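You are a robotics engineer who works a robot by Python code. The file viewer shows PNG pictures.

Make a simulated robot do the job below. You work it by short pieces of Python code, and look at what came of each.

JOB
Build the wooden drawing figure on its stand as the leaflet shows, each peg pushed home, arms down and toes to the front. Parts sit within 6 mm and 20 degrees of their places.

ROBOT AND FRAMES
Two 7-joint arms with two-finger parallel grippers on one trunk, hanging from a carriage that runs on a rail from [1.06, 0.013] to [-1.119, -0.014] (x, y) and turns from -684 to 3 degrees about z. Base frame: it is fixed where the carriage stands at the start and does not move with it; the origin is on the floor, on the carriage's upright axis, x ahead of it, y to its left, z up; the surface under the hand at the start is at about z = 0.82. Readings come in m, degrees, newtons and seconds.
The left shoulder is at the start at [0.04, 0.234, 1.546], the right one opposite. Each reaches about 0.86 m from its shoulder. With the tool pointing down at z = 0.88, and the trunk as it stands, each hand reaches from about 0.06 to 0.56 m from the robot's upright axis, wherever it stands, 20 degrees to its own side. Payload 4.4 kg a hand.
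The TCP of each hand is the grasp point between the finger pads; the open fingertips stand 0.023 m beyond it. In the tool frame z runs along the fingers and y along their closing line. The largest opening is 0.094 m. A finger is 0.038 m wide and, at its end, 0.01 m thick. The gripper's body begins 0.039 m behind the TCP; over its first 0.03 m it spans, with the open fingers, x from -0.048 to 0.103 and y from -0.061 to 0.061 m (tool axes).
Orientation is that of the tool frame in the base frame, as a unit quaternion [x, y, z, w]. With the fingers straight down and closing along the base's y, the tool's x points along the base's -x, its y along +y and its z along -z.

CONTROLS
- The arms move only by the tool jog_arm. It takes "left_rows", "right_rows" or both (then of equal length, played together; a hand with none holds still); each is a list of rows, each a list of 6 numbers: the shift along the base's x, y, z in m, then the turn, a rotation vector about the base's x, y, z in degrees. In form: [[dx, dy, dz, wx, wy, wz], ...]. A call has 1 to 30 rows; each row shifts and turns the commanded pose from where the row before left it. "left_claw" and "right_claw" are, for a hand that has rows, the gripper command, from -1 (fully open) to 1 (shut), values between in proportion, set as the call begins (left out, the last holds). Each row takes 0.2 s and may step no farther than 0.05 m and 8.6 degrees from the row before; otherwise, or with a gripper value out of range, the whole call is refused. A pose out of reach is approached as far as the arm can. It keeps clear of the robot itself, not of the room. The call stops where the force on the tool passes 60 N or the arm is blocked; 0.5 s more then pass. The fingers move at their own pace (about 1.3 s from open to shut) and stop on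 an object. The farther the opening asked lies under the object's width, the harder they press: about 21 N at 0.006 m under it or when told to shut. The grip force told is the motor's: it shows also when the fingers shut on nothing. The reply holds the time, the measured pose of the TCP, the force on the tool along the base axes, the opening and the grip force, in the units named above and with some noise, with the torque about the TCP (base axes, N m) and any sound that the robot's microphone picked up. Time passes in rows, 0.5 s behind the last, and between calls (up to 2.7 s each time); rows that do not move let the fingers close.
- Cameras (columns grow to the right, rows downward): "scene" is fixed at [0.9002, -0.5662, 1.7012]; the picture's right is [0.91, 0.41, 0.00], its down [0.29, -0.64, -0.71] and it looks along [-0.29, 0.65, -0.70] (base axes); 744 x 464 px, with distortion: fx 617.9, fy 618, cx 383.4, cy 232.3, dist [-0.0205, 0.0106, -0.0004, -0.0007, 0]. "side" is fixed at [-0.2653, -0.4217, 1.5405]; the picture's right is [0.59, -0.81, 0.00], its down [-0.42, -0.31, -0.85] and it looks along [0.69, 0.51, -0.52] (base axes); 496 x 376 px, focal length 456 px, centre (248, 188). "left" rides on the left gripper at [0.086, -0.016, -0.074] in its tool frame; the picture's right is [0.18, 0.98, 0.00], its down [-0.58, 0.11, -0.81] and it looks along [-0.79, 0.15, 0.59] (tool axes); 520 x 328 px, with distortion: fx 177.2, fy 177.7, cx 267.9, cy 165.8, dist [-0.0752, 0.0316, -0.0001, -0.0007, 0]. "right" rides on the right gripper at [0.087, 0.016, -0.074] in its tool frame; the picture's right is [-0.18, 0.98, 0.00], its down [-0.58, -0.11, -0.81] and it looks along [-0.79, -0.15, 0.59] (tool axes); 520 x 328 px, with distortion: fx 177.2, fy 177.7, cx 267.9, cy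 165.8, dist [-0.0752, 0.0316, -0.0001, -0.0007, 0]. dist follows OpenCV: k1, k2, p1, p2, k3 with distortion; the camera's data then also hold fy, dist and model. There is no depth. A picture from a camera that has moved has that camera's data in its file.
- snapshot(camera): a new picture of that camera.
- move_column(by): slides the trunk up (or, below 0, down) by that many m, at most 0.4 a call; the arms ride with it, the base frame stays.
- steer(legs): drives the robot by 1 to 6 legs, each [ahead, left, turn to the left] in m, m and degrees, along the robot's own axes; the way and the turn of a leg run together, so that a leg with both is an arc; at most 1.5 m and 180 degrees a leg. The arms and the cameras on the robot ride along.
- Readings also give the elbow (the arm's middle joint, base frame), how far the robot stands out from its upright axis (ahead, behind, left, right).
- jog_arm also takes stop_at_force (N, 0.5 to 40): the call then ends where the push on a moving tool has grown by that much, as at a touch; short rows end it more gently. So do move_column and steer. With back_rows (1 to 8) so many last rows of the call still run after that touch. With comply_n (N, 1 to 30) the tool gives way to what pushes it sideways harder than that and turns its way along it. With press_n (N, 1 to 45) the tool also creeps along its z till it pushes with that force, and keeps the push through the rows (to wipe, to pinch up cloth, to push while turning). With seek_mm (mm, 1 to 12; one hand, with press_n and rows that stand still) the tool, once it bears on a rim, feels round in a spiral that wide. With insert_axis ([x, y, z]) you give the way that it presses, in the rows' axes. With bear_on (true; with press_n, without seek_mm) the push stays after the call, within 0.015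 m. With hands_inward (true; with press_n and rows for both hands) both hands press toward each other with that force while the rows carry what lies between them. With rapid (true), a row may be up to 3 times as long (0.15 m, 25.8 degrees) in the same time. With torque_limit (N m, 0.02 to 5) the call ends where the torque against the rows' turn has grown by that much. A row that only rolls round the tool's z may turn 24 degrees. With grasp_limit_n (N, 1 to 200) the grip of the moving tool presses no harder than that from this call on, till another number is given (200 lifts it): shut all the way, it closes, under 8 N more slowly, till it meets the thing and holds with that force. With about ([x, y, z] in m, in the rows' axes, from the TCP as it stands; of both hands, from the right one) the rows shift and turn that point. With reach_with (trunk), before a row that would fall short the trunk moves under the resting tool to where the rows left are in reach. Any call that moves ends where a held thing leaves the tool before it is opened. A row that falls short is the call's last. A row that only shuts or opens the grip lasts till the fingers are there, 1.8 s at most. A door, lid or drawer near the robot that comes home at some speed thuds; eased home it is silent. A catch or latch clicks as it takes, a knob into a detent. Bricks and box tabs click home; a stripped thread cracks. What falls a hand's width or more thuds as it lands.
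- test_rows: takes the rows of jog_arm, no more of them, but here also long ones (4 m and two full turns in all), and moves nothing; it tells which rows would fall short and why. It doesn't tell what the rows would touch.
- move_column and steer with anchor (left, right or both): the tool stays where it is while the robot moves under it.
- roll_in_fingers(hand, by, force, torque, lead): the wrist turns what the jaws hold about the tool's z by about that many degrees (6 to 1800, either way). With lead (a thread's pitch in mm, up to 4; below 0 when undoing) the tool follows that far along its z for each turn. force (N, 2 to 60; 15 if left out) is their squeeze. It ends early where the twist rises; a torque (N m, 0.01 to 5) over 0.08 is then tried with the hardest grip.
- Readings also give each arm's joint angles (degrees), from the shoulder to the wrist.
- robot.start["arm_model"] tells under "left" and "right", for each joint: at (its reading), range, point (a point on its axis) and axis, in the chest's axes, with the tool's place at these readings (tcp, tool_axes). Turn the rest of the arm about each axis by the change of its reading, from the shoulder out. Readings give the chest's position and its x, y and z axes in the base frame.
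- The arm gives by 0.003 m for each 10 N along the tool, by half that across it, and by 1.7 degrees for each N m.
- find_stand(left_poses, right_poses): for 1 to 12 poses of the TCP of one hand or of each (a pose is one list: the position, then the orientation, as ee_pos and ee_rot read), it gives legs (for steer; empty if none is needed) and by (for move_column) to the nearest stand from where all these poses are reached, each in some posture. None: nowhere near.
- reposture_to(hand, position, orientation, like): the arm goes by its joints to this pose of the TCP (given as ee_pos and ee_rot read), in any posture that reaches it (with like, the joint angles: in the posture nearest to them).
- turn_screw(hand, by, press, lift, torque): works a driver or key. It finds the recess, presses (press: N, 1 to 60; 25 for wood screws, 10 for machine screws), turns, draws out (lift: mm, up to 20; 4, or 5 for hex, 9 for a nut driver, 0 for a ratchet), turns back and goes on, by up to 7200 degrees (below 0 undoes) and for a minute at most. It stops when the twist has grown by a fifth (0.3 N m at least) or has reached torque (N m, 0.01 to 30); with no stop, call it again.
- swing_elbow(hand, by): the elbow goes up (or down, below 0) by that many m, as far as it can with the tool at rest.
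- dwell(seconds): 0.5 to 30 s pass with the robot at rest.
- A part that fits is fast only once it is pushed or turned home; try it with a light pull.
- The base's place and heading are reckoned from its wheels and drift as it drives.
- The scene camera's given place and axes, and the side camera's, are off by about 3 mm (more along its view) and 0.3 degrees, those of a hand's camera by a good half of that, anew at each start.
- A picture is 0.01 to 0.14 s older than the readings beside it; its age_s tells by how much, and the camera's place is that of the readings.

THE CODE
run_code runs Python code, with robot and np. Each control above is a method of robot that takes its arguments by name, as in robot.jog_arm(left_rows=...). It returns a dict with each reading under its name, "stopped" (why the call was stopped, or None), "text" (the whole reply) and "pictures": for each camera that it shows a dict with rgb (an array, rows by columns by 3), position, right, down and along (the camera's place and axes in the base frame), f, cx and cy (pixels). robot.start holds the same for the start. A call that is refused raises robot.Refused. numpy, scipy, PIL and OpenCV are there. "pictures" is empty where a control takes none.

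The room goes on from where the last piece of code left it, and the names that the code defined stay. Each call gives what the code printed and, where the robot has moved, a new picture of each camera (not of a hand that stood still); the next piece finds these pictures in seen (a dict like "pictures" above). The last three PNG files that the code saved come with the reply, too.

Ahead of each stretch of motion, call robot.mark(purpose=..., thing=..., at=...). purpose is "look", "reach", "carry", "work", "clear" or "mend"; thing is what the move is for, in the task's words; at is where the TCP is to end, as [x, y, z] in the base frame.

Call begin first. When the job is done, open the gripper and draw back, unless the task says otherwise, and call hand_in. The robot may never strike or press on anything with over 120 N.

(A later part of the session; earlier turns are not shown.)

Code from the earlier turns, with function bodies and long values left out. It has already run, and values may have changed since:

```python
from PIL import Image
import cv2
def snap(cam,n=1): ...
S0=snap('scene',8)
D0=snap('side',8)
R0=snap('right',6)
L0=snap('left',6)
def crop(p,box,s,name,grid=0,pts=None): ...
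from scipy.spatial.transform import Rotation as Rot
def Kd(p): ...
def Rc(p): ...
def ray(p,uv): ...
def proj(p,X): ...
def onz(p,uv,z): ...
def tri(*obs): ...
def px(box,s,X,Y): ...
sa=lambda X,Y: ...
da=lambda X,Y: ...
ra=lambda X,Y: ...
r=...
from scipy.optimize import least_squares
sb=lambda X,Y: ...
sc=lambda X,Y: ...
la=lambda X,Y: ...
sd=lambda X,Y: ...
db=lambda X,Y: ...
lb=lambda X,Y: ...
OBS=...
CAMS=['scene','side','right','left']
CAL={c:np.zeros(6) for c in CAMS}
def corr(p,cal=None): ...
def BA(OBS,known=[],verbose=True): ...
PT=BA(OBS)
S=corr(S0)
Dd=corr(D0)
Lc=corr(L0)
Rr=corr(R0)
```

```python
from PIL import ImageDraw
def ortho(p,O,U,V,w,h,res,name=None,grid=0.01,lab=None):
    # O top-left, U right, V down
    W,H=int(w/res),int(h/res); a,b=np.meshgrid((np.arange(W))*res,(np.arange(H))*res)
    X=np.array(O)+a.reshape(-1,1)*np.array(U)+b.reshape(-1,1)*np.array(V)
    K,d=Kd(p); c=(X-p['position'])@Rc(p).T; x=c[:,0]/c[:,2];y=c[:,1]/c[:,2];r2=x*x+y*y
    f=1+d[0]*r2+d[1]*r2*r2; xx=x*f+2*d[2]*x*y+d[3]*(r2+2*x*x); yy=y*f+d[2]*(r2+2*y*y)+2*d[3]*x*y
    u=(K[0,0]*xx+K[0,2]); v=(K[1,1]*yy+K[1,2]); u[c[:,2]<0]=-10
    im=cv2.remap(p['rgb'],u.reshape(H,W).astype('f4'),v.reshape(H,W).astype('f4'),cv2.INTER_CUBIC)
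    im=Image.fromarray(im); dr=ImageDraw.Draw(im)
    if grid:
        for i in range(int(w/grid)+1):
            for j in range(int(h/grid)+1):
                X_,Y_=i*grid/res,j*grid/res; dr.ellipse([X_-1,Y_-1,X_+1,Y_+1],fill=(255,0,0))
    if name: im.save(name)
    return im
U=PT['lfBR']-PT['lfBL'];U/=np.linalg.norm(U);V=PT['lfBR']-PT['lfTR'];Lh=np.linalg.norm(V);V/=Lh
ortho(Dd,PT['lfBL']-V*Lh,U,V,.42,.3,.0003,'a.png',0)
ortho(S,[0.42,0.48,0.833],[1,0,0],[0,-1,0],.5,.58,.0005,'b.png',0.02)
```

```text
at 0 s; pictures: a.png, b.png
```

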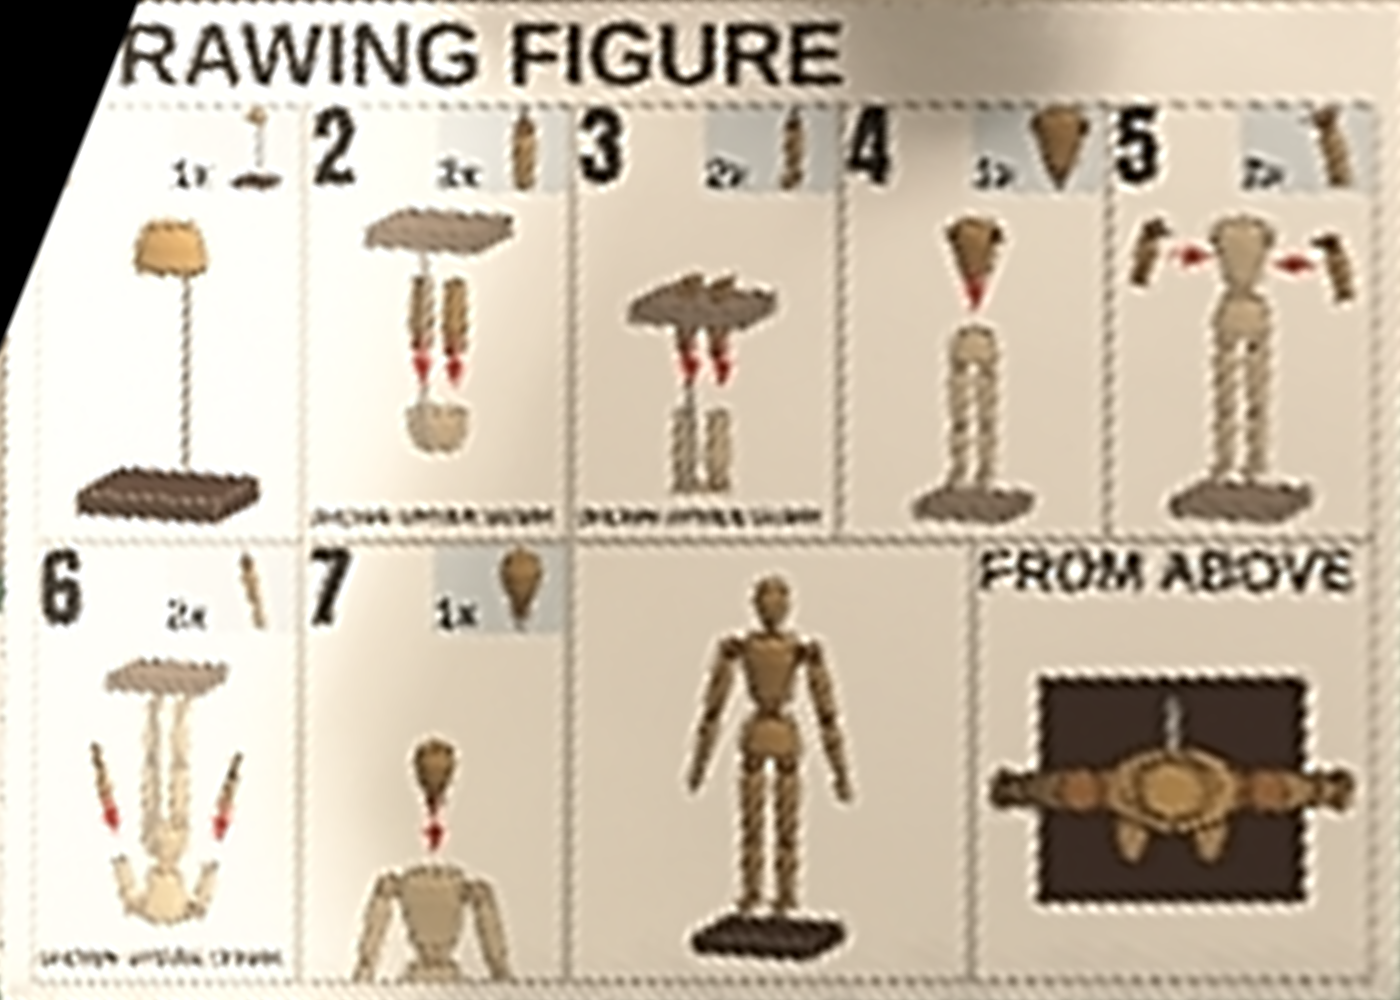

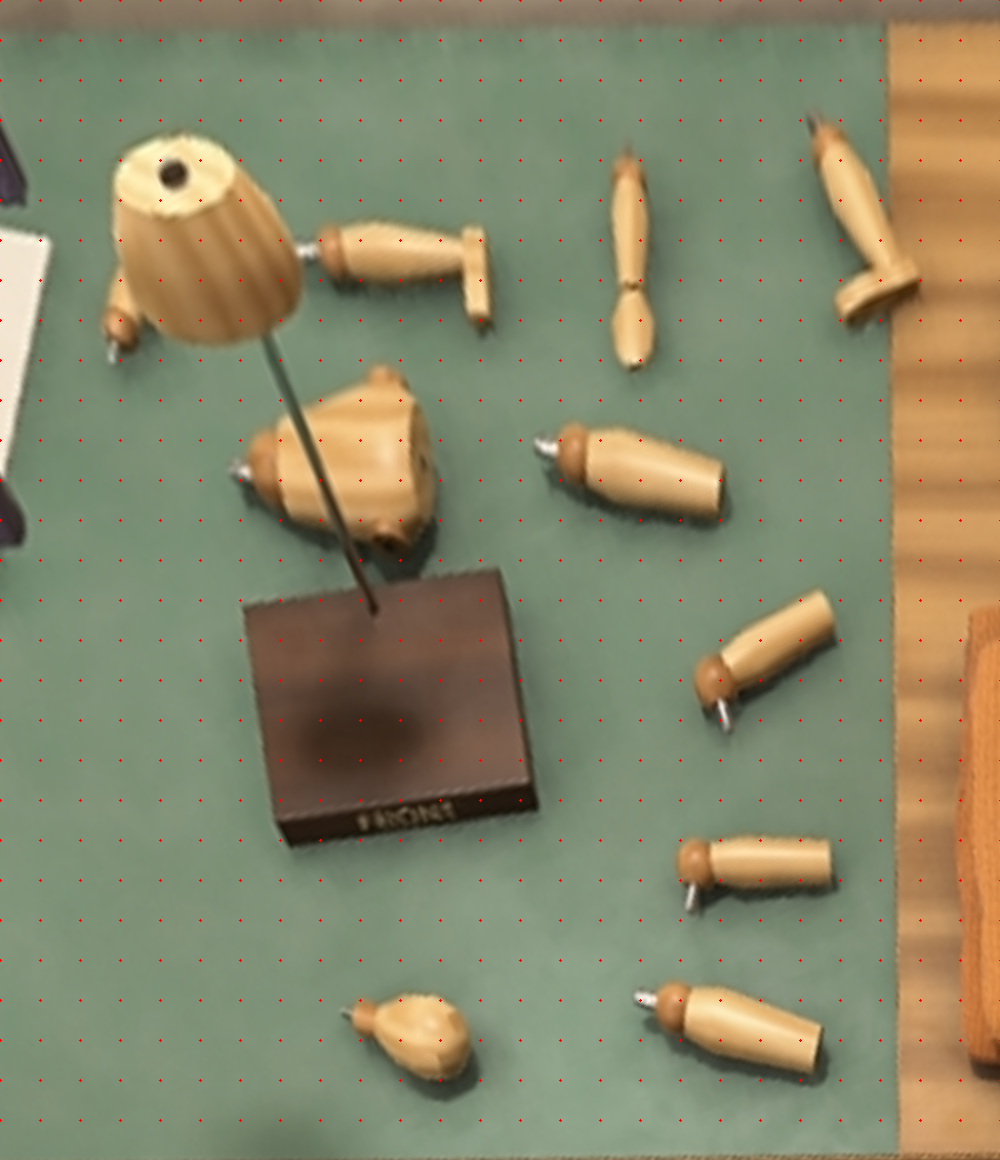

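```python
import time
AM=robot.start['arm_model']
def unit(v): v=np.array(v,float); return v/np.linalg.norm(v)
def rv(a,deg):
    a=unit(a); t=np.radians(deg); K=np.array([[0,-a[2],a[1]],[a[2],0,-a[0]],[-a[1],a[0],0]]); return np.eye(3)+np.sin(t)*K+(1-np.cos(t))*K@K
MD={h:dict(at=np.array(AM[h]['at']),rg=np.array(AM[h]['range']),pt=np.array(AM[h]['point']),ax=np.array([unit(a) for a in AM[h]['axis']]),tcp=np.array(AM[h]['tcp']),R=np.array(AM[h]['tool_axes']).T) for h in AM}
def fk(h,q,st):
    m=MD[h]; R=rv([0,0,1],st[1]); t=np.array([st[0],st[0]*0.0124,st[2]]); P=[];A=[]
    for i in range(7):
        P.append(R@m['pt'][i]+t); A.append(R@m['ax'][i])
        Ri=rv(m['ax'][i],q[i]-m['at'][i]); t=t+R@(m['pt'][i]-Ri@m['pt'][i]); R=R@Ri
    return R@m['tcp']+t,R@m['R'],np.array(P),np.array(A)
def ik(h,p,R,st,q0,it=60,nul=0.0,qr=None):
    q=np.array(q0,float); rg=MD[h]['rg']
    for k in range(it):
        p1,R1,P,A=fk(h,q,st); e=np.r_[p-p1,0.3*Rot.from_matrix(R@R1.T).as_rotvec()]
        if np.linalg.norm(e)<1e-4 and (nul==0 or k>3): break
        J=np.r_[np.cross(A,p1-P).T,0.3*A.T]; Ji=J.T@np.linalg.inv(J@J.T+1e-4*np.eye(6)); dq=Ji@e
        if nul and k<3:
            u=(q-rg.mean(1))/(0.5*(rg[:,1]-rg[:,0])); dq+=(np.eye(7)-Ji@J)@(-nul*u**5)
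        dq*=min(1,0.4/max(1e-9,np.abs(dq).max())); q=np.clip(q+np.degrees(dq),rg[:,0],rg[:,1])
    return q,np.linalg.norm(e)
def margin(h,q): rg=MD[h]['rg']; return np.minimum(q-rg[:,0],rg[:,1]-q).min()
def frame(z,x):
    z=unit(z); x=np.array(x,float); x=unit(x-z*(x@z)); return np.c_[x,np.cross(z,x),z]
def az(a,el=0): a,el=np.radians([a,el]); return np.array([np.cos(a)*np.cos(el),np.sin(a)*np.cos(el),np.sin(el)])
Z=np.array([0,0,1.]); YAW=8.6; O=np.array([0.6151,0.1288,0]); EL=az(YAW); EB=az(YAW+90)
F=lambda l,b,z: O+l*EL+b*EB+z*Z
poses={
'thA':([.79,-.034,.845],frame(-Z,az(165))),'thA2':([.79,-.034,.845],frame(-Z,az(-15))),
'thB':([.74,.245,.845],frame(-Z,az(168))),
'sh1':([.61,.354,.845],frame(-Z,az(180))),'sh2':([.845,.385,.845],frame(-Z,az(118))),
'th_in':(F(.03,0,.98),frame(-EL,Z)),'th_in_dn':(F(.03,0,.98),frame(-EL,-Z)),
'sh_in':(F(-.008,0,.89),frame(-EL,Z)),
'press':(F(0,0,1.095),frame(-Z,-EL)),'press2':(F(0,0,1.18),frame(-Z,-EL)),
'ch_in':(F(0,0,1.14),frame(az(YAW+90,-30),-Z)),
'ua_far':(F(.055,-.01,1.10),frame(az(YAW+90-18),Z)),'ua_near':(F(-.055,-.01,1.10),frame(az(YAW+90+18),-Z)),
'fa_far':(F(.085,0,1.04),frame(az(YAW+180,-15),-Z)),'fa_near':(F(-.085,0,1.04),frame(az(YAW,-15),-Z)),
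}
rng=np.random.default_rng(0)
def best(h,p,R,st,n=14):
    rg=MD[h]['rg']; out=[]
    for i in range(n):
        q,e=ik(h,np.array(p),R,st,rng.uniform([-40,0,-80,30,-150,-100,-150],[70,70,80,120,150,100,150]),40)
        if e<1e-3:
            P=fk(h,q,st)[2]
            if P[3][1]<0.42 and P[3][2]>1.0: out.append((margin(h,q),q))
    return max(out,key=lambda a:a[0]) if out else (-1,None)
t=time.time()
for st in [(0.35,0,1.5),(0.7,0,1.5),(0.95,-180,1.5),(0.8,-240,1.53),(0.615,-270,1.546)]:
    print(st)
    for h in('right','left'): print('  ',h,{k:int(best(h,*v,st)[0]) for k,v in poses.items()})
print(time.time()-t)
print(robot.test_rows(right_rows=[[-0.2,-0.1,0,0,0,0]]))
```

```text
(0.35, 0, 1.5)
   right {'thA': 23, 'thA2': 23, 'thB': -1, 'sh1': -1, 'sh2': -1, 'th_in': -1, 'th_in_dn': -1, 'sh_in': -1, 'press': 13, 'press2': 17, 'ch_in': 29, 'ua_far': 37, 'ua_near': 44, 'fa_far': -1, 'fa_near': 14}
   left {'thA': 14, 'thA2': 14, 'thB': 56, 'sh1': 50, 'sh2': 33, 'th_in': 9, 'th_in_dn': 0, 'sh_in': -1, 'press': 5, 'press2': 2, 'ch_in': 0, 'ua_far': 2, 'ua_near': 0, 'fa_far': 17, 'fa_near': 29}
(0.7, 0, 1.5)
   right {'thA': 43, 'thA2': 12, 'thB': -1, 'sh1': -1, 'sh2': -1, 'th_in': 12, 'th_in_dn': 12, 'sh_in': -1, 'press': 12, 'press2': 1, 'ch_in': 16, 'ua_far': 33, 'ua_near': 34, 'fa_far': 11, 'fa_near': 20}
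   left {'thA': 10, 'thA2': 31, 'thB': 20, 'sh1': 13, 'sh2': 14, 'th_in': 34, 'th_in_dn': 31, 'sh_in': 27, 'press': 0, 'press2': -1, 'ch_in': 0, 'ua_far': 0, 'ua_near': 0, 'fa_far': 0, 'fa_near': 8}
(0.95, -180, 1.5)
   right {'thA': 30, 'thA2': 30, 'thB': 0, 'sh1': 7, 'sh2': 3, 'th_in': 43, 'th_in_dn': 51, 'sh_in': 38, 'press': 6, 'press2': 7, 'ch_in': 5, 'ua_far': -1, 'ua_near': 9, 'fa_far': 28, 'fa_near': -1}
   left {'thA': 32, 'thA2': 43, 'thB': -1, 'sh1': -1, 'sh2': -1, 'th_in': 11, 'th_in_dn': 12, 'sh_in': -1, 'press': 22, 'press2': 4, 'ch_in': 31, 'ua_far': 38, 'ua_near': 44, 'fa_far': 17, 'fa_near': -1}
(0.8, -240, 1.53)
   right {'thA': 31, 'thA2': 24, 'thB': 29, 'sh1': 22, 'sh2': 52, 'th_in': 28, 'th_in_dn': 43, 'sh_in': 25, 'press': 18, 'press2': 0, 'ch_in': 13, 'ua_far': 8, 'ua_near': 15, 'fa_far': 36, 'fa_near': -1}
   left {'thA': 40, 'thA2': 21, 'thB': 20, 'sh1': 21, 'sh2': -1, 'th_in': 5, 'th_in_dn': 3, 'sh_in': -1, 'press': 11, 'press2': -1, 'ch_in': 7, 'ua_far': 30, 'ua_near': 29, 'fa_far': 6, 'fa_near': 48}
(0.615, -270, 1.546)
   right {'thA': 28, 'thA2': 31, 'thB': 28, 'sh1': 21, 'sh2': 26, 'th_in': 40, 'th_in_dn': 55, 'sh_in': 27, 'press': 12, 'press2': 5, 'ch_in': 21, 'ua_far': 28, 'ua_near': 38, 'fa_far': 39, 'fa_near': -1}
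   left {'thA': 3, 'thA2': 3, 'thB': 8, 'sh1': 25, 'sh2': -1, 'th_in': -1, 'th_in_dn': -1, 'sh_in': -1, 'press': 10, 'press2': 6, 'ch_in': 26, 'ua_far': 35, 'ua_near': 26, 'fa_far': -1, 'fa_near': 36}
17.71261763572693
{'stopped': None, 'text': 'every row is in reach', 'every row is in reach': '', 'pictures': {}}
at 0 s; pictures: scene, side
```

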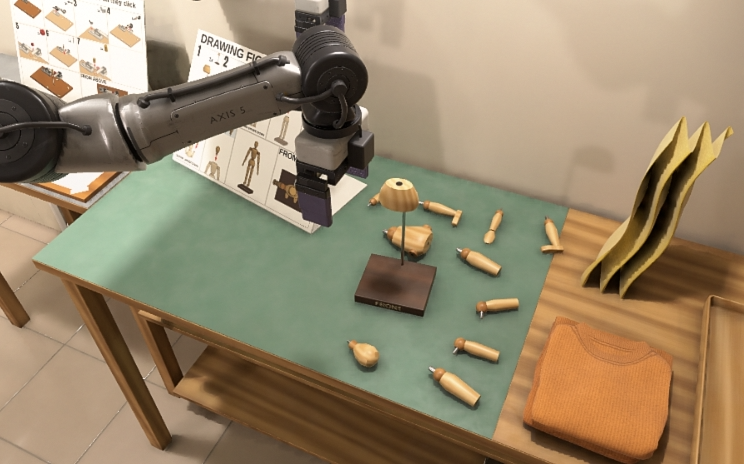

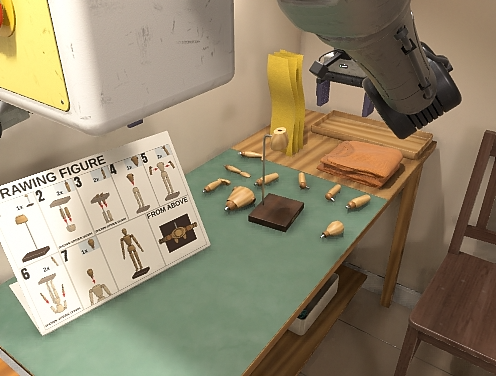

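```python
def boxlines(lo,hi):
    L=[]
    for i in range(3):
        j,k=(i+1)%3,(i+2)%3
        for a in(lo[j],hi[j]):
            for b in(lo[k],hi[k]):
                p=np.zeros(3);q=np.zeros(3);p[i]=lo[i];q[i]=hi[i];p[j]=q[j]=a;p[k]=q[k]=b;L.append(np.linspace(p,q,8))
    return L
def view(p,box,s,lines=[],pts=[],grid=0,name=None,col=(255,0,0)):
    box=[int(b) for b in box]
    im=Image.fromarray(p['rgb']).crop(box); im=im.resize((int(im.width*s),int(im.height*s)),Image.BICUBIC); d=ImageDraw.Draw(im)
    T=lambda X:(proj(p,X)-box[:2]+0.5)*s
    for l in lines: d.line([tuple(a) for a in T(l)],fill=col)
    for X in pts:
        a=T(X)[0]; d.ellipse([a[0]-2,a[1]-2,a[0]+2,a[1]+2],fill=(0,80,255))
    if name: im.save(name)
    return im
def hcat(ims,name):
    W=sum(i.width for i in ims);H=max(i.height for i in ims);o=Image.new('RGB',(W,H));x=0
    for i in ims:o.paste(i,(x,0));x+=i.width
    o.save(name)
def gboxes(w,h='right'):
    s=1 if h=='right' else -1
    B=[([-.019,w/2,-.025],[.019,w/2+.014,.023]),([-.019,-w/2-.014,-.025],[.019,-w/2,.023]),
       ([-.022,w/2,-.039],[.022,w/2+.018,-.025]),([-.022,-w/2-.018,-.039],[.022,-w/2,-.025]),
       ([-.025,-.061,-.058],[.025,.061,-.039]),([-.03,-.05,-.107],[.03,.05,-.058]),([-.05,-.022,-.105],[-.03,.022,-.055]),
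       ([.07,s*.016-.025,-.105],[.118,s*.016+.025,-.058]),([.03,-.025,-.115],[.09,.025,-.095])]
    return B
pr=np.array([0.5988,-0.0398,1.1975]);Rr_=frame(-Z,[-1,0,0])
ls=[l@Rr_.T+pr for b in gboxes(.094) for l in boxlines(*b)]
hcat([view(S,(260,10,390,240),4.5),view(S,(260,10,390,240),4.5,ls)],'a.png')
hcat([view(Dd,(295,20,400,130),6),view(Dd,(295,20,400,130),6,ls)],'b.png')
view(Rr,(100,60,440,328),3.5,[l@Rr_.T+pr for b in gboxes(.094)[:5] for l in boxlines(*b)],name='c.png')
print('bag top',tri((S,(683,117)),(Dd,(270,55))),tri((S,(732,130)),(Dd,(281,49))),onz(S,(582,283),.82),onz(S,(622,297),.82))
print('sweater',onz(S,(556,318),.86),onz(S,(523,420),.825),onz(S,(540,365),.825))
```

```text
bag top (array([1.0015, 0.4195, 1.1251]), [np.float64(1.9), np.float64(1.9)]) (array([1.0789, 0.424 , 1.1239]), [np.float64(2.2), np.float64(2.2)]) [0.9314 0.2823 0.82  ] [1.0061 0.2787 0.82  ]
sweater [0.9053 0.146  0.86  ] [ 0.9045 -0.0424  0.825 ] [0.9038 0.0672 0.825 ]
at 0 s; pictures: a.png, b.png, c.png
```

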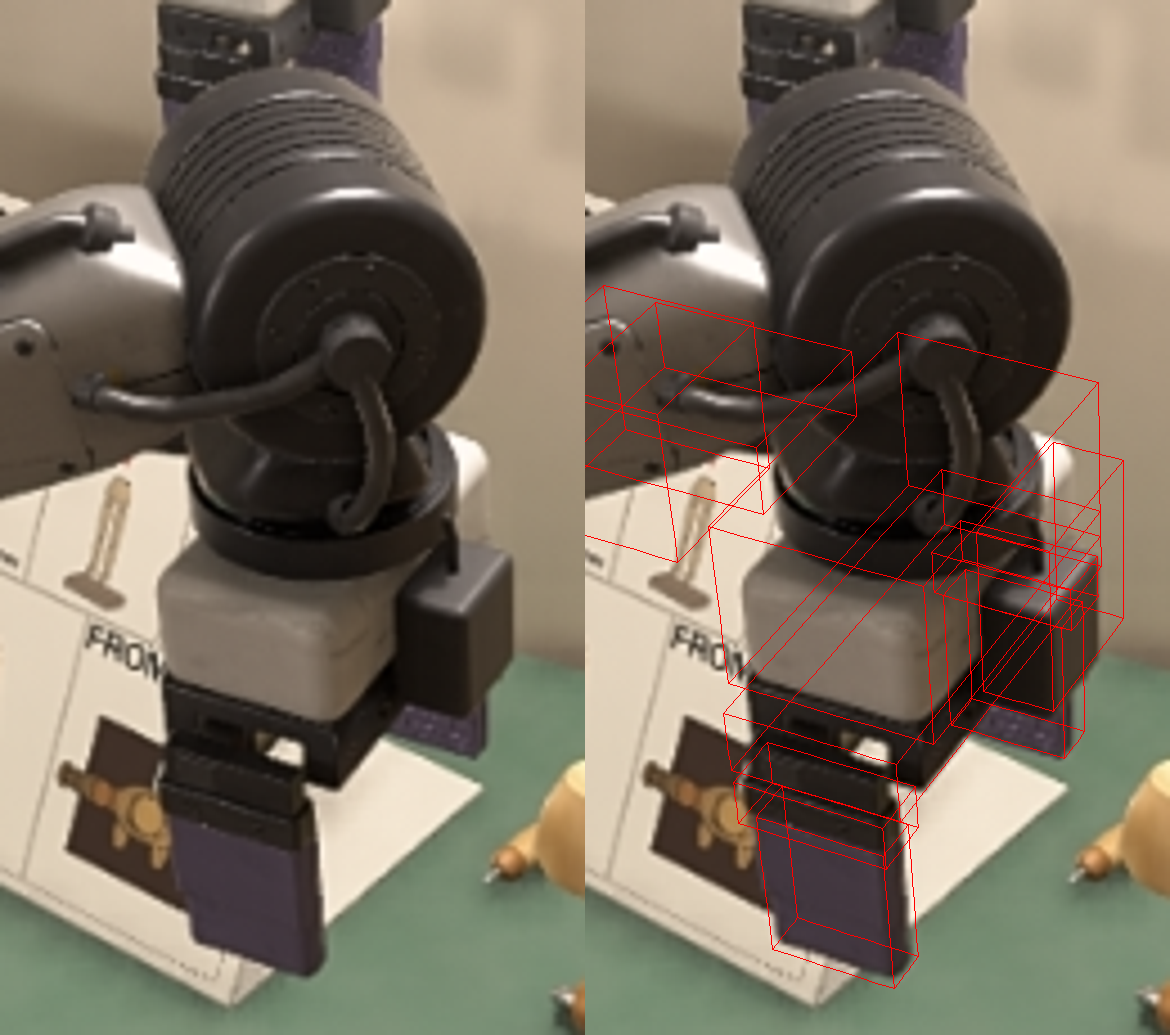

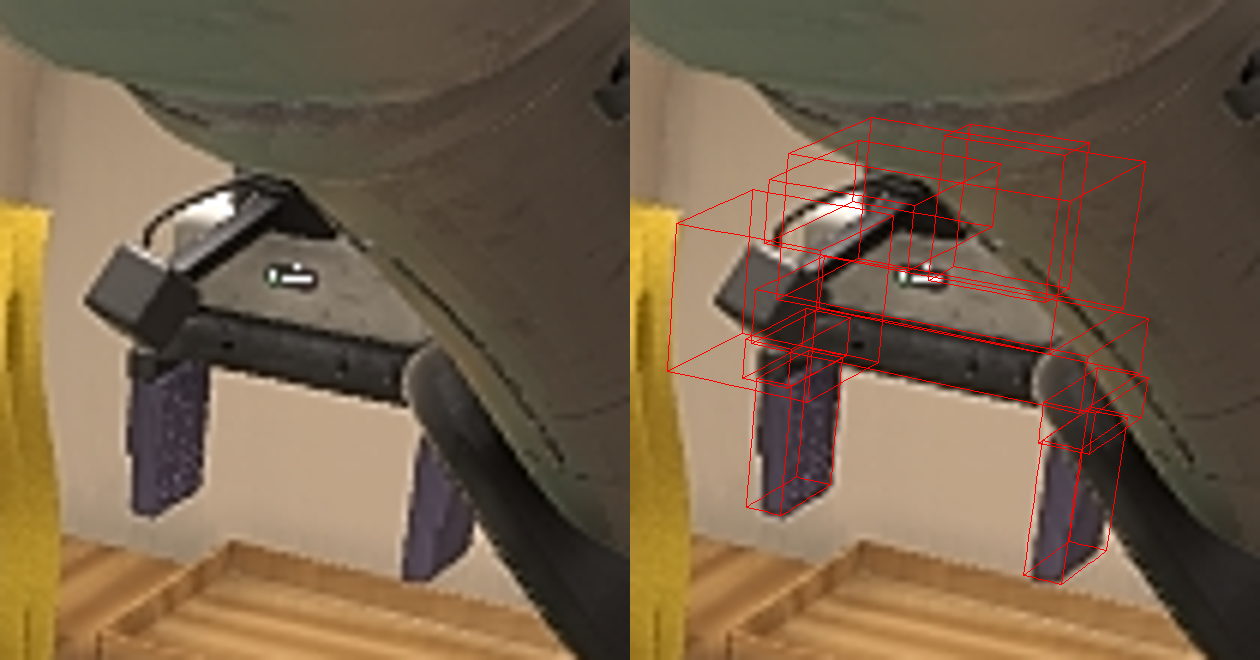

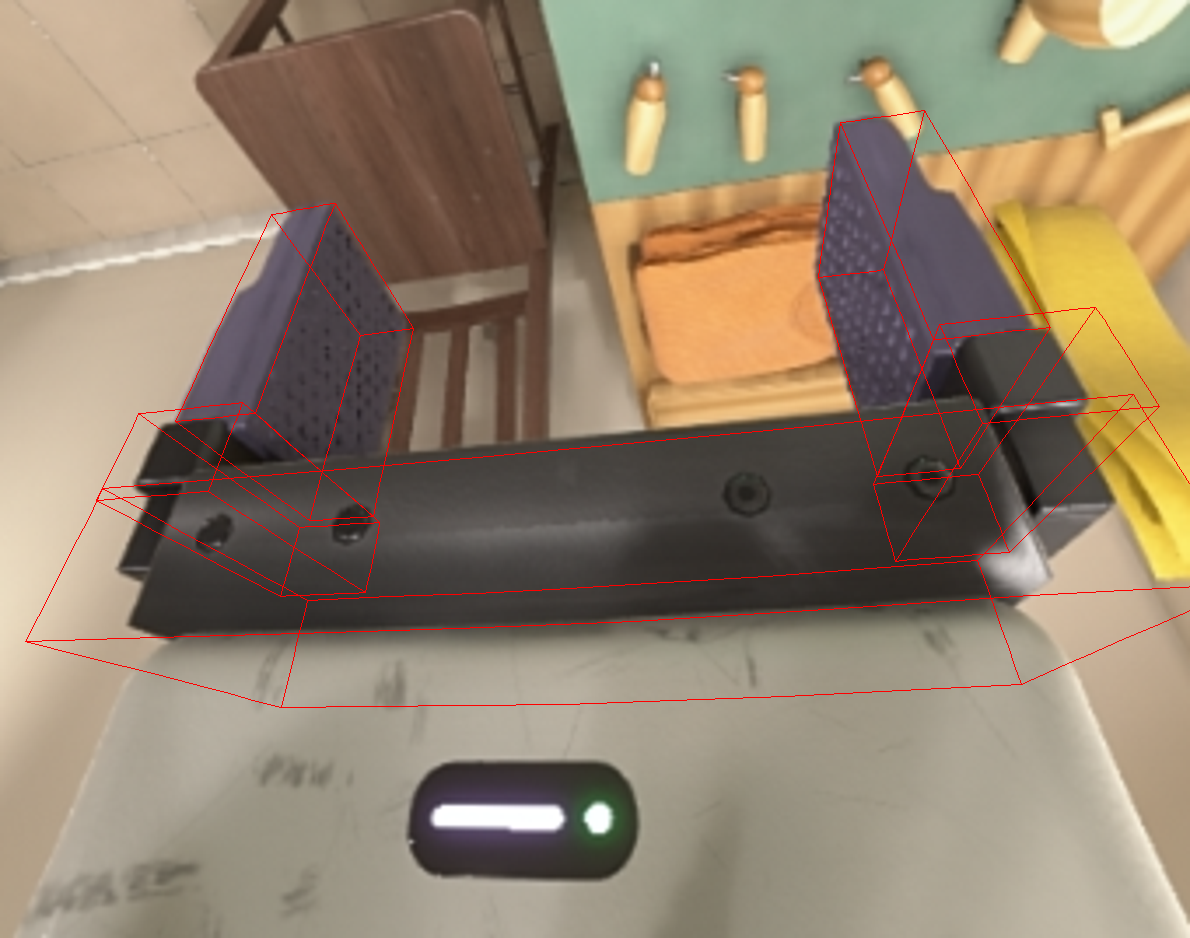

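```python
from scipy.spatial import ConvexHull
TH=np.linspace(0,2*np.pi,28,endpoint=False)
def ring(s,a,b=None): b=a if b is None else b; return np.c_[np.full(len(TH),s),a*np.cos(TH),b*np.sin(TH)]
def lathe(pr,k=1.): return np.vstack([ring(s,r,r*k) for s,r in pr])
def ell(c,r):
    r=np.ones(3)*r; return np.vstack([ring(np.cos(t),np.sin(t)) for t in np.linspace(0,np.pi,15)])*r+c
def pj(p,X):
    if '_R' not in p or p.get('_id')!=id(p): p['_R']=Rc(p); p['_K']=Kd(p); p['_id']=id(p)
    K,d=p['_K']; c=(X-p['position'])@p['_R'].T; x=c[:,0]/c[:,2];y=c[:,1]/c[:,2];r2=x*x+y*y
    f=1+d[0]*r2+d[1]*r2*r2
    return np.c_[K[0,0]*(x*f+2*d[2]*x*y+d[3]*(r2+2*x*x))+K[0,2],K[1,1]*(y*f+d[2]*(r2+2*y*y)+2*d[3]*x*y)+K[1,2]]
def sdist(p,hulls,uv):
    D=[]
    for H in hulls:
        e=ConvexHull(pj(p,H)).equations; D.append((uv@e[:,:2].T+e[:,2]).max(1))
    return np.array(D)
def outline(p,hulls):
    L=[]
    for H in hulls:
        v=ConvexHull(pj(p,H)).vertices; L.append(H[np.r_[v,v[0]]])
    return L
def woodedge(p,box,thr=None):
    im=p['f32'][box[1]:box[3],box[0]:box[2]]; g=(im[...,0]-im[...,1])
    g=cv2.resize(g.astype('f4'),None,fx=6,fy=6,interpolation=cv2.INTER_CUBIC)
    if thr is None: thr=0.5*(np.median(g[g>20])+np.median(g[g<-8]))
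    cs,_=cv2.findContours((g>thr).astype('u1'),cv2.RETR_LIST,cv2.CHAIN_APPROX_NONE)
    E=np.vstack([c[::4,0] for c in cs if len(c)>30]).astype(float)
    k=(E[:,0]>1)&(E[:,1]>1)&(E[:,0]<g.shape[1]-2)&(E[:,1]<g.shape[0]-2)
    return (E[k]+0.5)/6-0.5+box[:2]
def place(hs,pose):
    # pose: origin xyz (m), azimuth, elevation, roll (deg); model in mm, x along the part away from the peg
    R=rv(Z,pose[3])@rv([0,1,0],-pose[4])@rv([1,0,0],pose[5]); return [h@R.T*1e-3+pose[:3] for h in hs]
def bbox(p,hs,m=6):
    u=pj(p,np.vstack(hs)); H,W=p['rgb'].shape[:2]
    return np.array([max(0,u[:,0].min()-m),max(0,u[:,1].min()-m),min(W,u[:,0].max()+m),min(H,u[:,1].max()+m)]).astype(int)
def show(ps,hs,size=380,m=6,raw=False):
    ims=[]
    for p in ps:
        b=bbox(p,hs,m); s=size/max(b[2]-b[0],b[3]-b[1])
        if raw: ims.append(view(p,b,s))
        ims.append(view(p,b,s,outline(p,hs)))
    return ims
def grid(rows,name):
    W=max(sum(i.width for i in r) for r in rows);H=sum(max(i.height for i in r) for r in rows);o=Image.new('RGB',(W,H));y=0
    for r in rows:
        x=0
        for i in r:o.paste(i,(x,y));x+=i.width
        y+=max(i.height for i in r)
    o.save(name)
# origin at the ball centre
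def m_thigh(d): return [ell([0,0,0],d[0]),lathe([(6,d[1]),(24,d[2]),(45,d[3]),(d[5],d[4])]),lathe([(-20.5,3.2),(-8,3.2)])]
def m_shin(d): return [ell([0,0,0],d[0]),lathe([(5,d[1]),(22,d[2]),(40,d[3]),(68,d[4])]),np.array([[s,y,z*w] for s in(d[5]-9,d[5]) for y,w in((-32,.5),(-20,1),(0,1),(10,.6)) for z in(-8,8)]),lathe([(-18,2.7),(-6,2.7)])]
def m_ua(d):
    pg=lathe([(8,2.7),(21,2.7)])@rv(Z,-d[6]).T
    return [ell([0,0,0],d[0]),lathe([(8,d[1]),(24,d[2]),(45,d[3]),(d[5],d[4])]),pg]
def m_fa(d): return [ell([0,0,0],d[0]),lathe([(5,d[1]),(20,d[2]),(38,d[3]),(57,d[4])]),ell([d[5]-19,0,0],np.array([19,10.5,5])),lathe([(-16,2.3),(-6,2.3)])]
def m_head(d): return [lathe([(0,d[0]),(12,d[0])]),lathe([(11,8),(22,d[1]),(36,d[2]),(47,d[3]),(d[5],d[4])],d[6]/10),lathe([(-11,2.7),(0,2.7)])]
def m_chest(d): return [ell([0,0,0],d[0]),lathe([(8,d[1]),(35,d[2]),(62,d[3]),(d[5],d[4])],d[6]/10),lathe([(-d[7],8.5),(d[7],8.5)])[:,[1,0,2]]+[d[8],0,0],lathe([(-23,3.6),(-8,3.6)])]
DIM={'thigh':np.array([11,11.5,14.5,13.5,10.3,75.]),'shin':np.array([9,9.5,11.5,10,6,77.]),'ua':np.array([10.5,9,11,10.3,8.7,67,105.]),'fa':np.array([7.5,7.5,9.3,8,5.5,92.]),'head':np.array([7.5,15,18.5,16,7,54,10.]),'chest':np.array([15,19,28,35,24,78,7,39,62.])}
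MOD={'thigh':m_thigh,'shin':m_shin,'ua':m_ua,'fa':m_fa,'head':m_head,'chest':m_chest}
PART={'thA':['thigh',np.array([.758,-.0254,.8356,-16,0,0])],'thB':['thigh',np.array([.707,.252,.8356,-12,0,0])],
'sh1':['shin',np.array([.5864,.3546,.834,-1,-3,0])],'sh2':['shin',np.array([.833,.4065,.834,-62,-3,0])],
'ua1':['ua',np.array([.7762,.1413,.8312,31,0,18])],'ua2':['ua',np.array([.7675,.0498,.831,0,0,18])],
'fa1':['fa',np.array([.48,.32,.83,65,-3,0])],'fa2':['fa',np.array([.7319,.3974,.83,-88,-3,0])],
'head':['head',np.array([.598,-.026,.829,-24,15,0])],'chest':['chest',np.array([.557,.245,.836,0,8,0])]}
def hulls(n): return place(MOD[PART[n][0]](DIM[PART[n][0]]),PART[n][1])
def fit(items,free_dim=False,prior=(.004,.004,.002,5,4,5),gate=(3,1.5,1.0),dprior=2.0):
    # items: {name:[pictures]}
    names=list(items); kind=PART[names[0]][0]; d0=DIM[kind].copy(); p0=[PART[n][1].copy() for n in names]; sc_=np.array(prior)
    x=np.zeros(6*len(names)+(len(d0) if free_dim else 0))
    def un(x): return [p0[i]+x[6*i:6*i+6]*sc_ for i in range(len(names))],(d0+x[6*len(names):]*dprior if free_dim else d0)
    for g in gate:
        ps,d=un(x); data=[]
        for i,n in enumerate(names):
            hs=place(MOD[kind](d),ps[i])
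            for p in items[n]:
                E=woodedge(p,bbox(p,hs)); D=sdist(p,hs,E); k=(np.abs(D[:-1].min(0))<g)&(D[-1]>1); data.append((i,p,E[k]))
        def res(x):
            ps,d=un(x); m=MOD[kind](d)[:-1]
            return np.concatenate([x]+[sdist(p,place(m,ps[i]),E).min(0)/0.6 for i,p,E in data])
        s=least_squares(res,x,diff_step=None,jac='2-point',max_nfev=15); x=s.x
    ps,d=un(x); DIM[kind]=d
    for n,q in zip(names,ps): PART[n][1]=q; print(n,q)
    print(kind,d,'rms',0.6*np.sqrt(np.mean(s.fun**2)))
VW={'thA':[S,Dd,Rr],'thB':[S,Dd],'sh1':[S,Dd,Lc],'sh2':[S,Dd],'ua1':[S,Dd,Rr],'ua2':[S,Dd,Rr],'fa1':[Lc,S],'fa2':[S,Dd,Lc],'head':[S,Dd,Rr,Lc],'chest':[S,Dd]}
for g in(['thA','thB'],['sh1','sh2'],['ua1','ua2'],['fa1','fa2'],['head'],['chest']): fit({n:VW[n] for n in g},True)
grid([show(VW[n],hulls(n),300) for n in('thA','sh1','ua1','ua2')],'a.png')
grid([show(VW[n],hulls(n),300) for n in('fa1','fa2','head','chest')],'b.png')
```

```text
thA [  0.7587  -0.0249   0.8347 -14.5781  -3.4309  -4.8939]
thB [ 0.709   0.2499  0.836  -8.7136 -5.702  -0.2471]
thigh [11.4939 11.4194 14.2831 12.6723 10.6706 71.1109] rms 0.3008442822957109
sh1 [ 0.5873  0.3549  0.8327  2.7665 -4.9779 -5.2901]
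sh2 [  0.8351   0.4034   0.8344 -61.6136  -3.5801  -4.1148]
shin [ 9.3329  9.0694 11.0284  9.3495  6.6051 73.7632] rms 0.31085837327262894
ua1 [ 0.7769  0.1409  0.8311 34.8545 -3.0164 17.1892]
ua2 [ 0.7682  0.0495  0.8313  2.7812 -2.1629 18.6846]
ua [ 10.776    8.8839  10.8498  10.0034   8.968   66.4483 105.    ] rms 0.2657062569622447
fa1 [ 0.4746  0.3161  0.8269 67.2118  5.4056  5.7555]
fa2 [  0.7335   0.4002   0.83   -88.8892  -4.233    5.5068]
fa [ 5.6163  8.0296  8.8937  8.2045  6.4185 94.4454] rms 0.31876384088761206
head [  0.6003  -0.0259   0.8287 -22.2533  11.6375   1.0764]
head [ 8.2379 15.0971 18.4623 17.6397 10.3766 56.2901  8.5475] rms 0.2818230714569152
chest [ 0.5575  0.2441  0.8339 -1.736   6.6958  7.4765]
chest [13.6388 20.4771 28.     36.4114 25.1733 75.4208  5.9411 34.7222 60.1482] rms 0.35968950072339606
at 0 s; pictures: a.png, b.png
```

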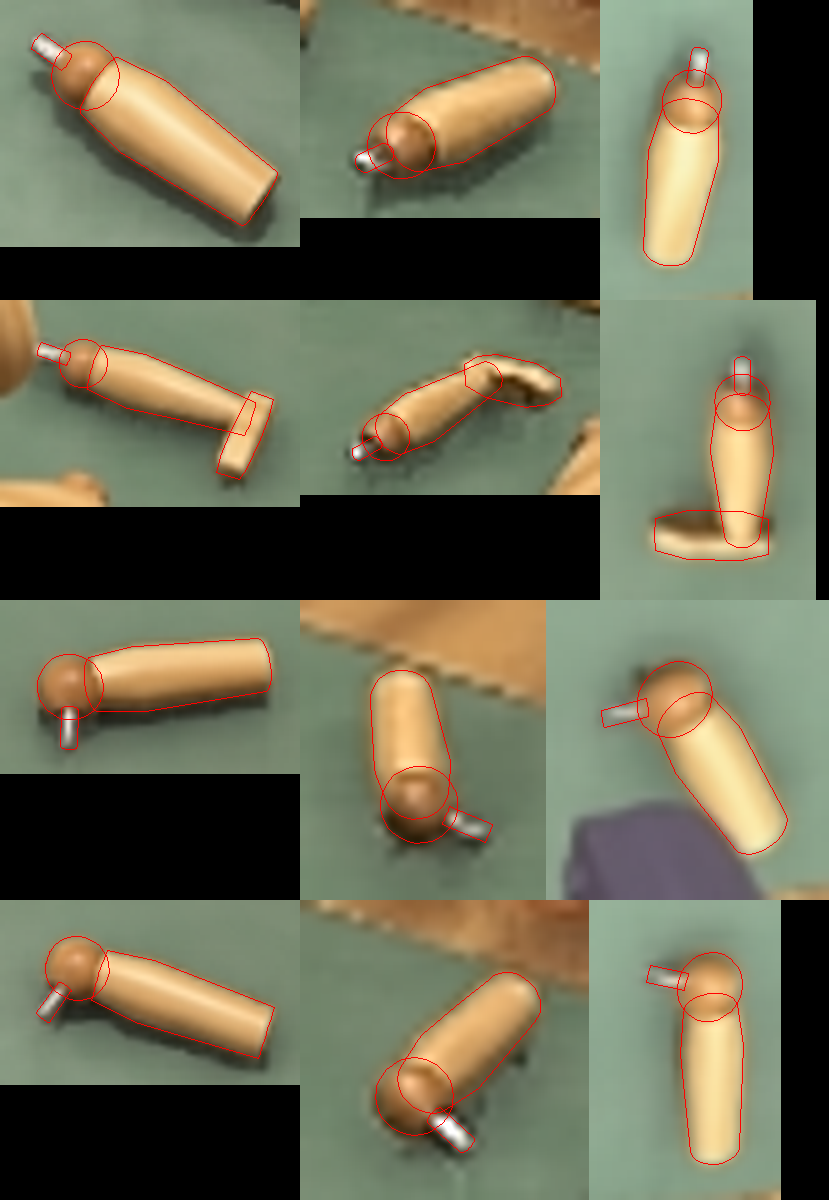

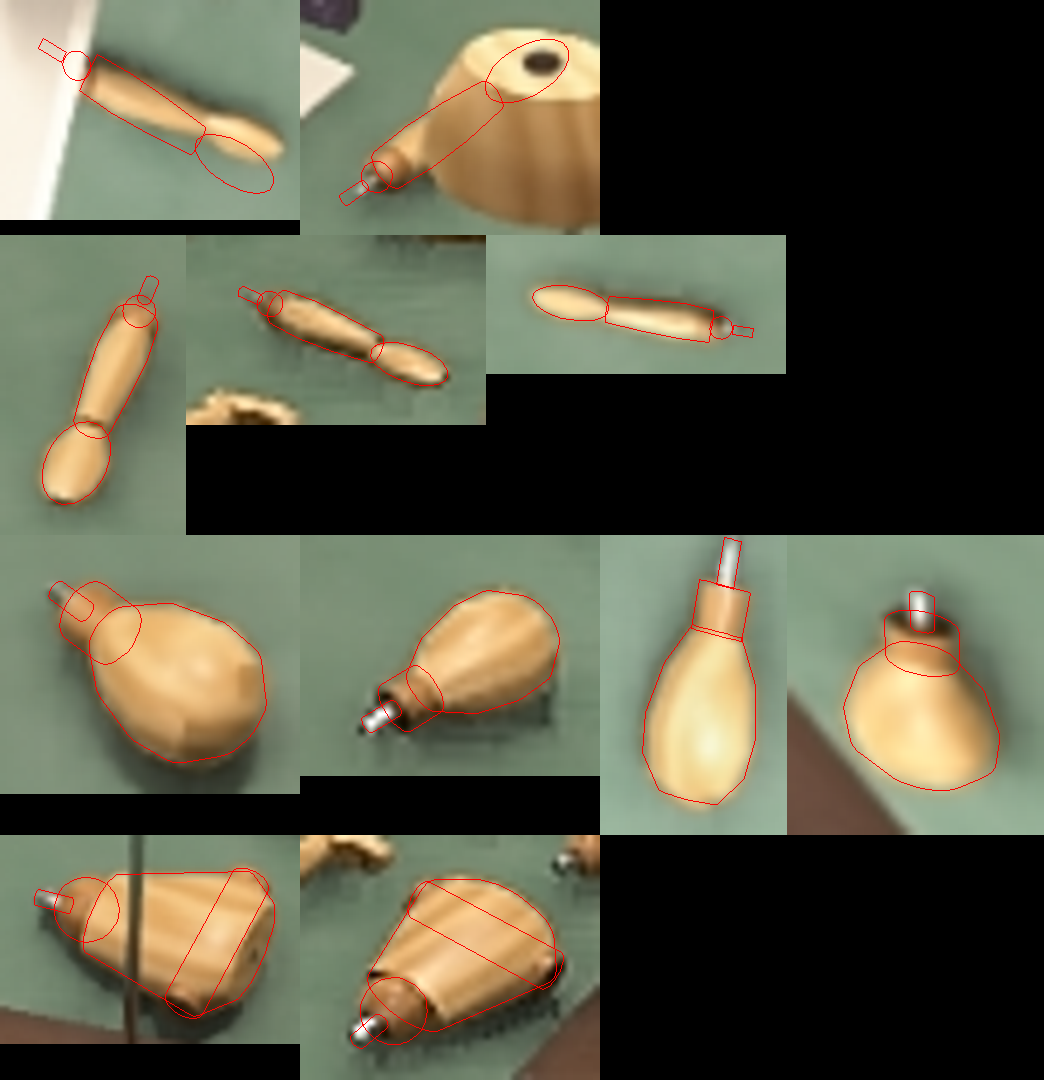

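```python
from scipy.spatial.transform import Slerp
LAST=dict(robot.start)
def cur(h,r=None):
    r=r or LAST; return np.array(r[h+'_ee_pos'],float),Rot.from_quat(r[h+'_ee_rot']).as_matrix()
CMD={'right':(np.array([0.5988,-0.0398,1.1975]),frame(-Z,[-1,0,0])),'left':(np.array([0.3418,0.3895,1.153]),frame(-Z,[-1,0,0]))}
def rvec(Ra,Rb): return np.degrees(Rot.from_matrix(Rb@Ra.T).as_rotvec())
def path(wps,dl=0.04,da=8.0,n=None,smooth=0.8,ease=True):
    # wps: [(p,R),...] -> list of poses, corners rounded, eased at both ends
    c=[0]
    for (a,A),(b,B) in zip(wps[:-1],wps[1:]): c.append(c[-1]+max(np.linalg.norm(np.array(b)-a)/dl,np.linalg.norm(rvec(A,B))/da,1e-6))
    c=np.array(c); T=c[-1]; Ps=np.array([w[0] for w in wps],float); sl=Slerp(c,Rot.from_matrix([w[1] for w in wps]))
    N=max(1,int(np.ceil(T+(1.0 if ease and T>1.5 else 0)))); N=max(N,n or 0)
    w=np.ones(N)
    if ease and N>2: w[0]=w[-1]=0.5
    ts=np.cumsum(w)/w.sum()*T; out=[]
    for t in ts:
        t=min(t,T); hw=min(smooth,t,T-t); tt=np.clip(t+np.linspace(-hw,hw,9),0,T)
        out.append((np.array([np.interp(tt,c,Ps[:,k]).mean() for k in range(3)]),sl(tt).mean().as_matrix()))
    return out
def torows(start,ps):
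    rows=[];a,A=start
    for b,B in ps: rows.append([float(v) for v in np.r_[b-a,rvec(A,B)]]);a,A=b,B
    return rows
def sim(h,q,ps,st,every=0,nul=0.15):
    Q=[];worst=(999,None);err=0
    for i,(p,R) in enumerate(ps):
        q,e=ik(h,p,R,st,q,30,nul); Q.append(q); err=max(err,e)
        if every and i%every==0: print('   ',i,np.round(q),fk(h,q,st)[2][3],round(e,4))
    print(h,'n',len(ps),'end',np.round(q),'elbow',fk(h,q,st)[2][3],'min margin',round(min(margin(h,a) for a in Q)),'err',round(err,4)); return Q
ST=(0.63,-261.4,1.5466)
def w2s(w,st=ST):
    R=rv(Z,-st[1]); return R@(np.array(w[0])-[st[0],st[0]*0.0124,0]),R@w[1]
def s2w(w,st=ST):
    R=rv(Z,st[1]); return R@np.array(w[0])+[st[0],st[0]*0.0124,0],R@w[1]
def down(a): return frame(-Z,az(a))
preL=(F(-0.04,0,1.15),down(YAW-90)); preR=(np.array([.735,.245,1.14]),down(-10))
qL=sim('left',MD['left']['at'],path([s2w(CMD['left']),preL]),ST)[-1]
qL2=sim('left',qL,path([preL,(F(0,0,1.095),down(YAW-90))]),ST)[-1]
qR=sim('right',MD['right']['at'],path([s2w(CMD['right']),preR]),ST)[-1]
seq=[preR,(np.array([.735,.245,.845]),down(-10)),(np.array([.735,.235,.93]),down(-10)),(F(.08,0,.97),frame(-EL,-Z)),(F(-.009,0,.975),frame(-EL,-Z)),(F(.08,0,.97),frame(-EL,-Z)),(np.array([.785,-.032,.9]),down(-15)),(np.array([.785,-.032,.845]),down(-15)),(F(.08,0,.97),frame(-EL,-Z)),(F(.03,0,.98),frame(-EL,-Z)),(np.array([.74,.25,.97]),down(-80)),(np.array([.615,.356,.9]),down(183)),(np.array([.615,.356,.845]),down(183)),(np.array([.72,.28,.9]),down(183)),(F(.08,0,.9),frame(-EL,Z)),(F(-.006,0,.89),frame(-EL,Z)),(F(.08,0,.9),frame(-EL,Z)),(np.array([.848,.38,.9]),down(118)),(np.array([.848,.38,.845]),down(118))]
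q=qR
for a,b in zip(seq[:-1],seq[1:]): q=sim('right',q,path([a,b]),ST)[-1]
print(robot.test_rows(right_rows=torows(CMD['right'],[w2s(w) for w in seq[:14]]))['text'])
print(robot.test_rows(right_rows=torows(CMD['right'],[w2s(w) for w in seq[10:]]))['text'])
print(robot.test_rows(left_rows=torows(CMD['left'],[w2s(preL),w2s((F(0,0,1.095),down(YAW-90))),w2s((F(0,0,1.2),down(YAW-90)))]))['text'])
```

```text
left n 12 end [   3.   20.  -76.  137.    9. -115.   81.] elbow [0.2899 0.0268 1.1853] min margin 0 err 0.0196
left n 3 end [   6.   17.  -81.  125.    9. -109.   84.] elbow [0.3083 0.0444 1.1817] min margin 0 err 0.0035
right n 11 end [ 43.  43. -97. 137.  38. -90.  26.] elbow [1.0537 0.3137 1.3263] min margin 7 err 0.0
right n 9 end [ 21.  27. -94.  80.  24. -54.   8.] elbow [0.9806 0.2248 1.2219] min margin 10 err 0.0
right n 4 end [ 20.  35. -90. 101.  22. -68.  10.] elbow [1.0256 0.2212 1.2414] min margin 43 err 0.0
right n 13 end [  16.   37. -103.   78.   14.   50.   -1.] elbow [1.0398 0.1921 1.2378] min margin 40 err 0.0
right n 4 end [ 13.  28. -98.  78.  10.  40.   1.] elbow [0.9931 0.1753 1.2093] min margin 45 err 0.0
right n 4 end [ 11.  37. -95.  78.   5.  49.   5.] elbow [1.0463 0.1695 1.2346] min margin 50 err 0.0
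right n 13 end [-32.  31. -62.  99. -17. -59.   8.] elbow [ 1.0488 -0.0532  1.254 ] min margin 34 err 0.0
right n 2 end [-27.  27. -64.  86. -17. -52.  11.] elbow [ 1.0219 -0.0395  1.2323] min margin 37 err 0.0
right n 13 end [  6.  37. -86.  78.  -5.  49.  11.] elbow [1.0501 0.145  1.2311] min margin 40 err 0.0
right n 2 end [  5.  33. -85.  81.  -6.  43.  12.] elbow [1.0284 0.1418 1.2181] min margin 56 err 0.0
right n 16 end [ -9.  27. -46. 108.  12. -83.  48.] elbow [1.0071 0.0753 1.2027] min margin 32 err 0.0
right n 14 end [  1.  -6. -26.  71.  -5. -75. 123.] elbow [0.798  0.1105 1.1763] min margin 17 err 0.0
right n 2 end [  6.  -7. -26.  55.  -4. -63. 125.] elbow [0.7856 0.1387 1.1817] min margin 16 err 0.0
right n 5 end [-14.   5. -24.  90.  -1. -75. 120.] elbow [0.8874 0.0238 1.1767] min margin 18 err 0.0
right n 13 end [-17.  10. -19.  54. 109. -81.  35.] elbow [0.9196 0.014  1.1826] min margin 29 err 0.0
right n 4 end [-13.   2. -22.  48. 106. -75.  32.] elbow [0.8642 0.024  1.1754] min margin 25 err 0.0
right n 4 end [-16.  10. -19.  54. 110. -80.  34.] elbow [0.921  0.0148 1.1827] min margin 26 err 0.0
right n 15 end [ -6.   0.   6.  82.   1. -76. 154.] elbow [0.8607 0.0721 1.171 ] min margin 17 err 0.0
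right n 2 end [ -2.  -3.  12.  68.  -3. -65. 150.] elbow [0.8381 0.0977 1.1715] min margin 20 err 0.0
every row is in reach
every row is in reach
left hand would fall short: row 3 (row 3: the arm would meet the robot's body; short by 0.003 m and 0.0 degrees; another posture of the arm reaches the last pose; with reach_with the robot looks for a place from which the rows are in reach)
at 0 s; pictures: scene, side
```

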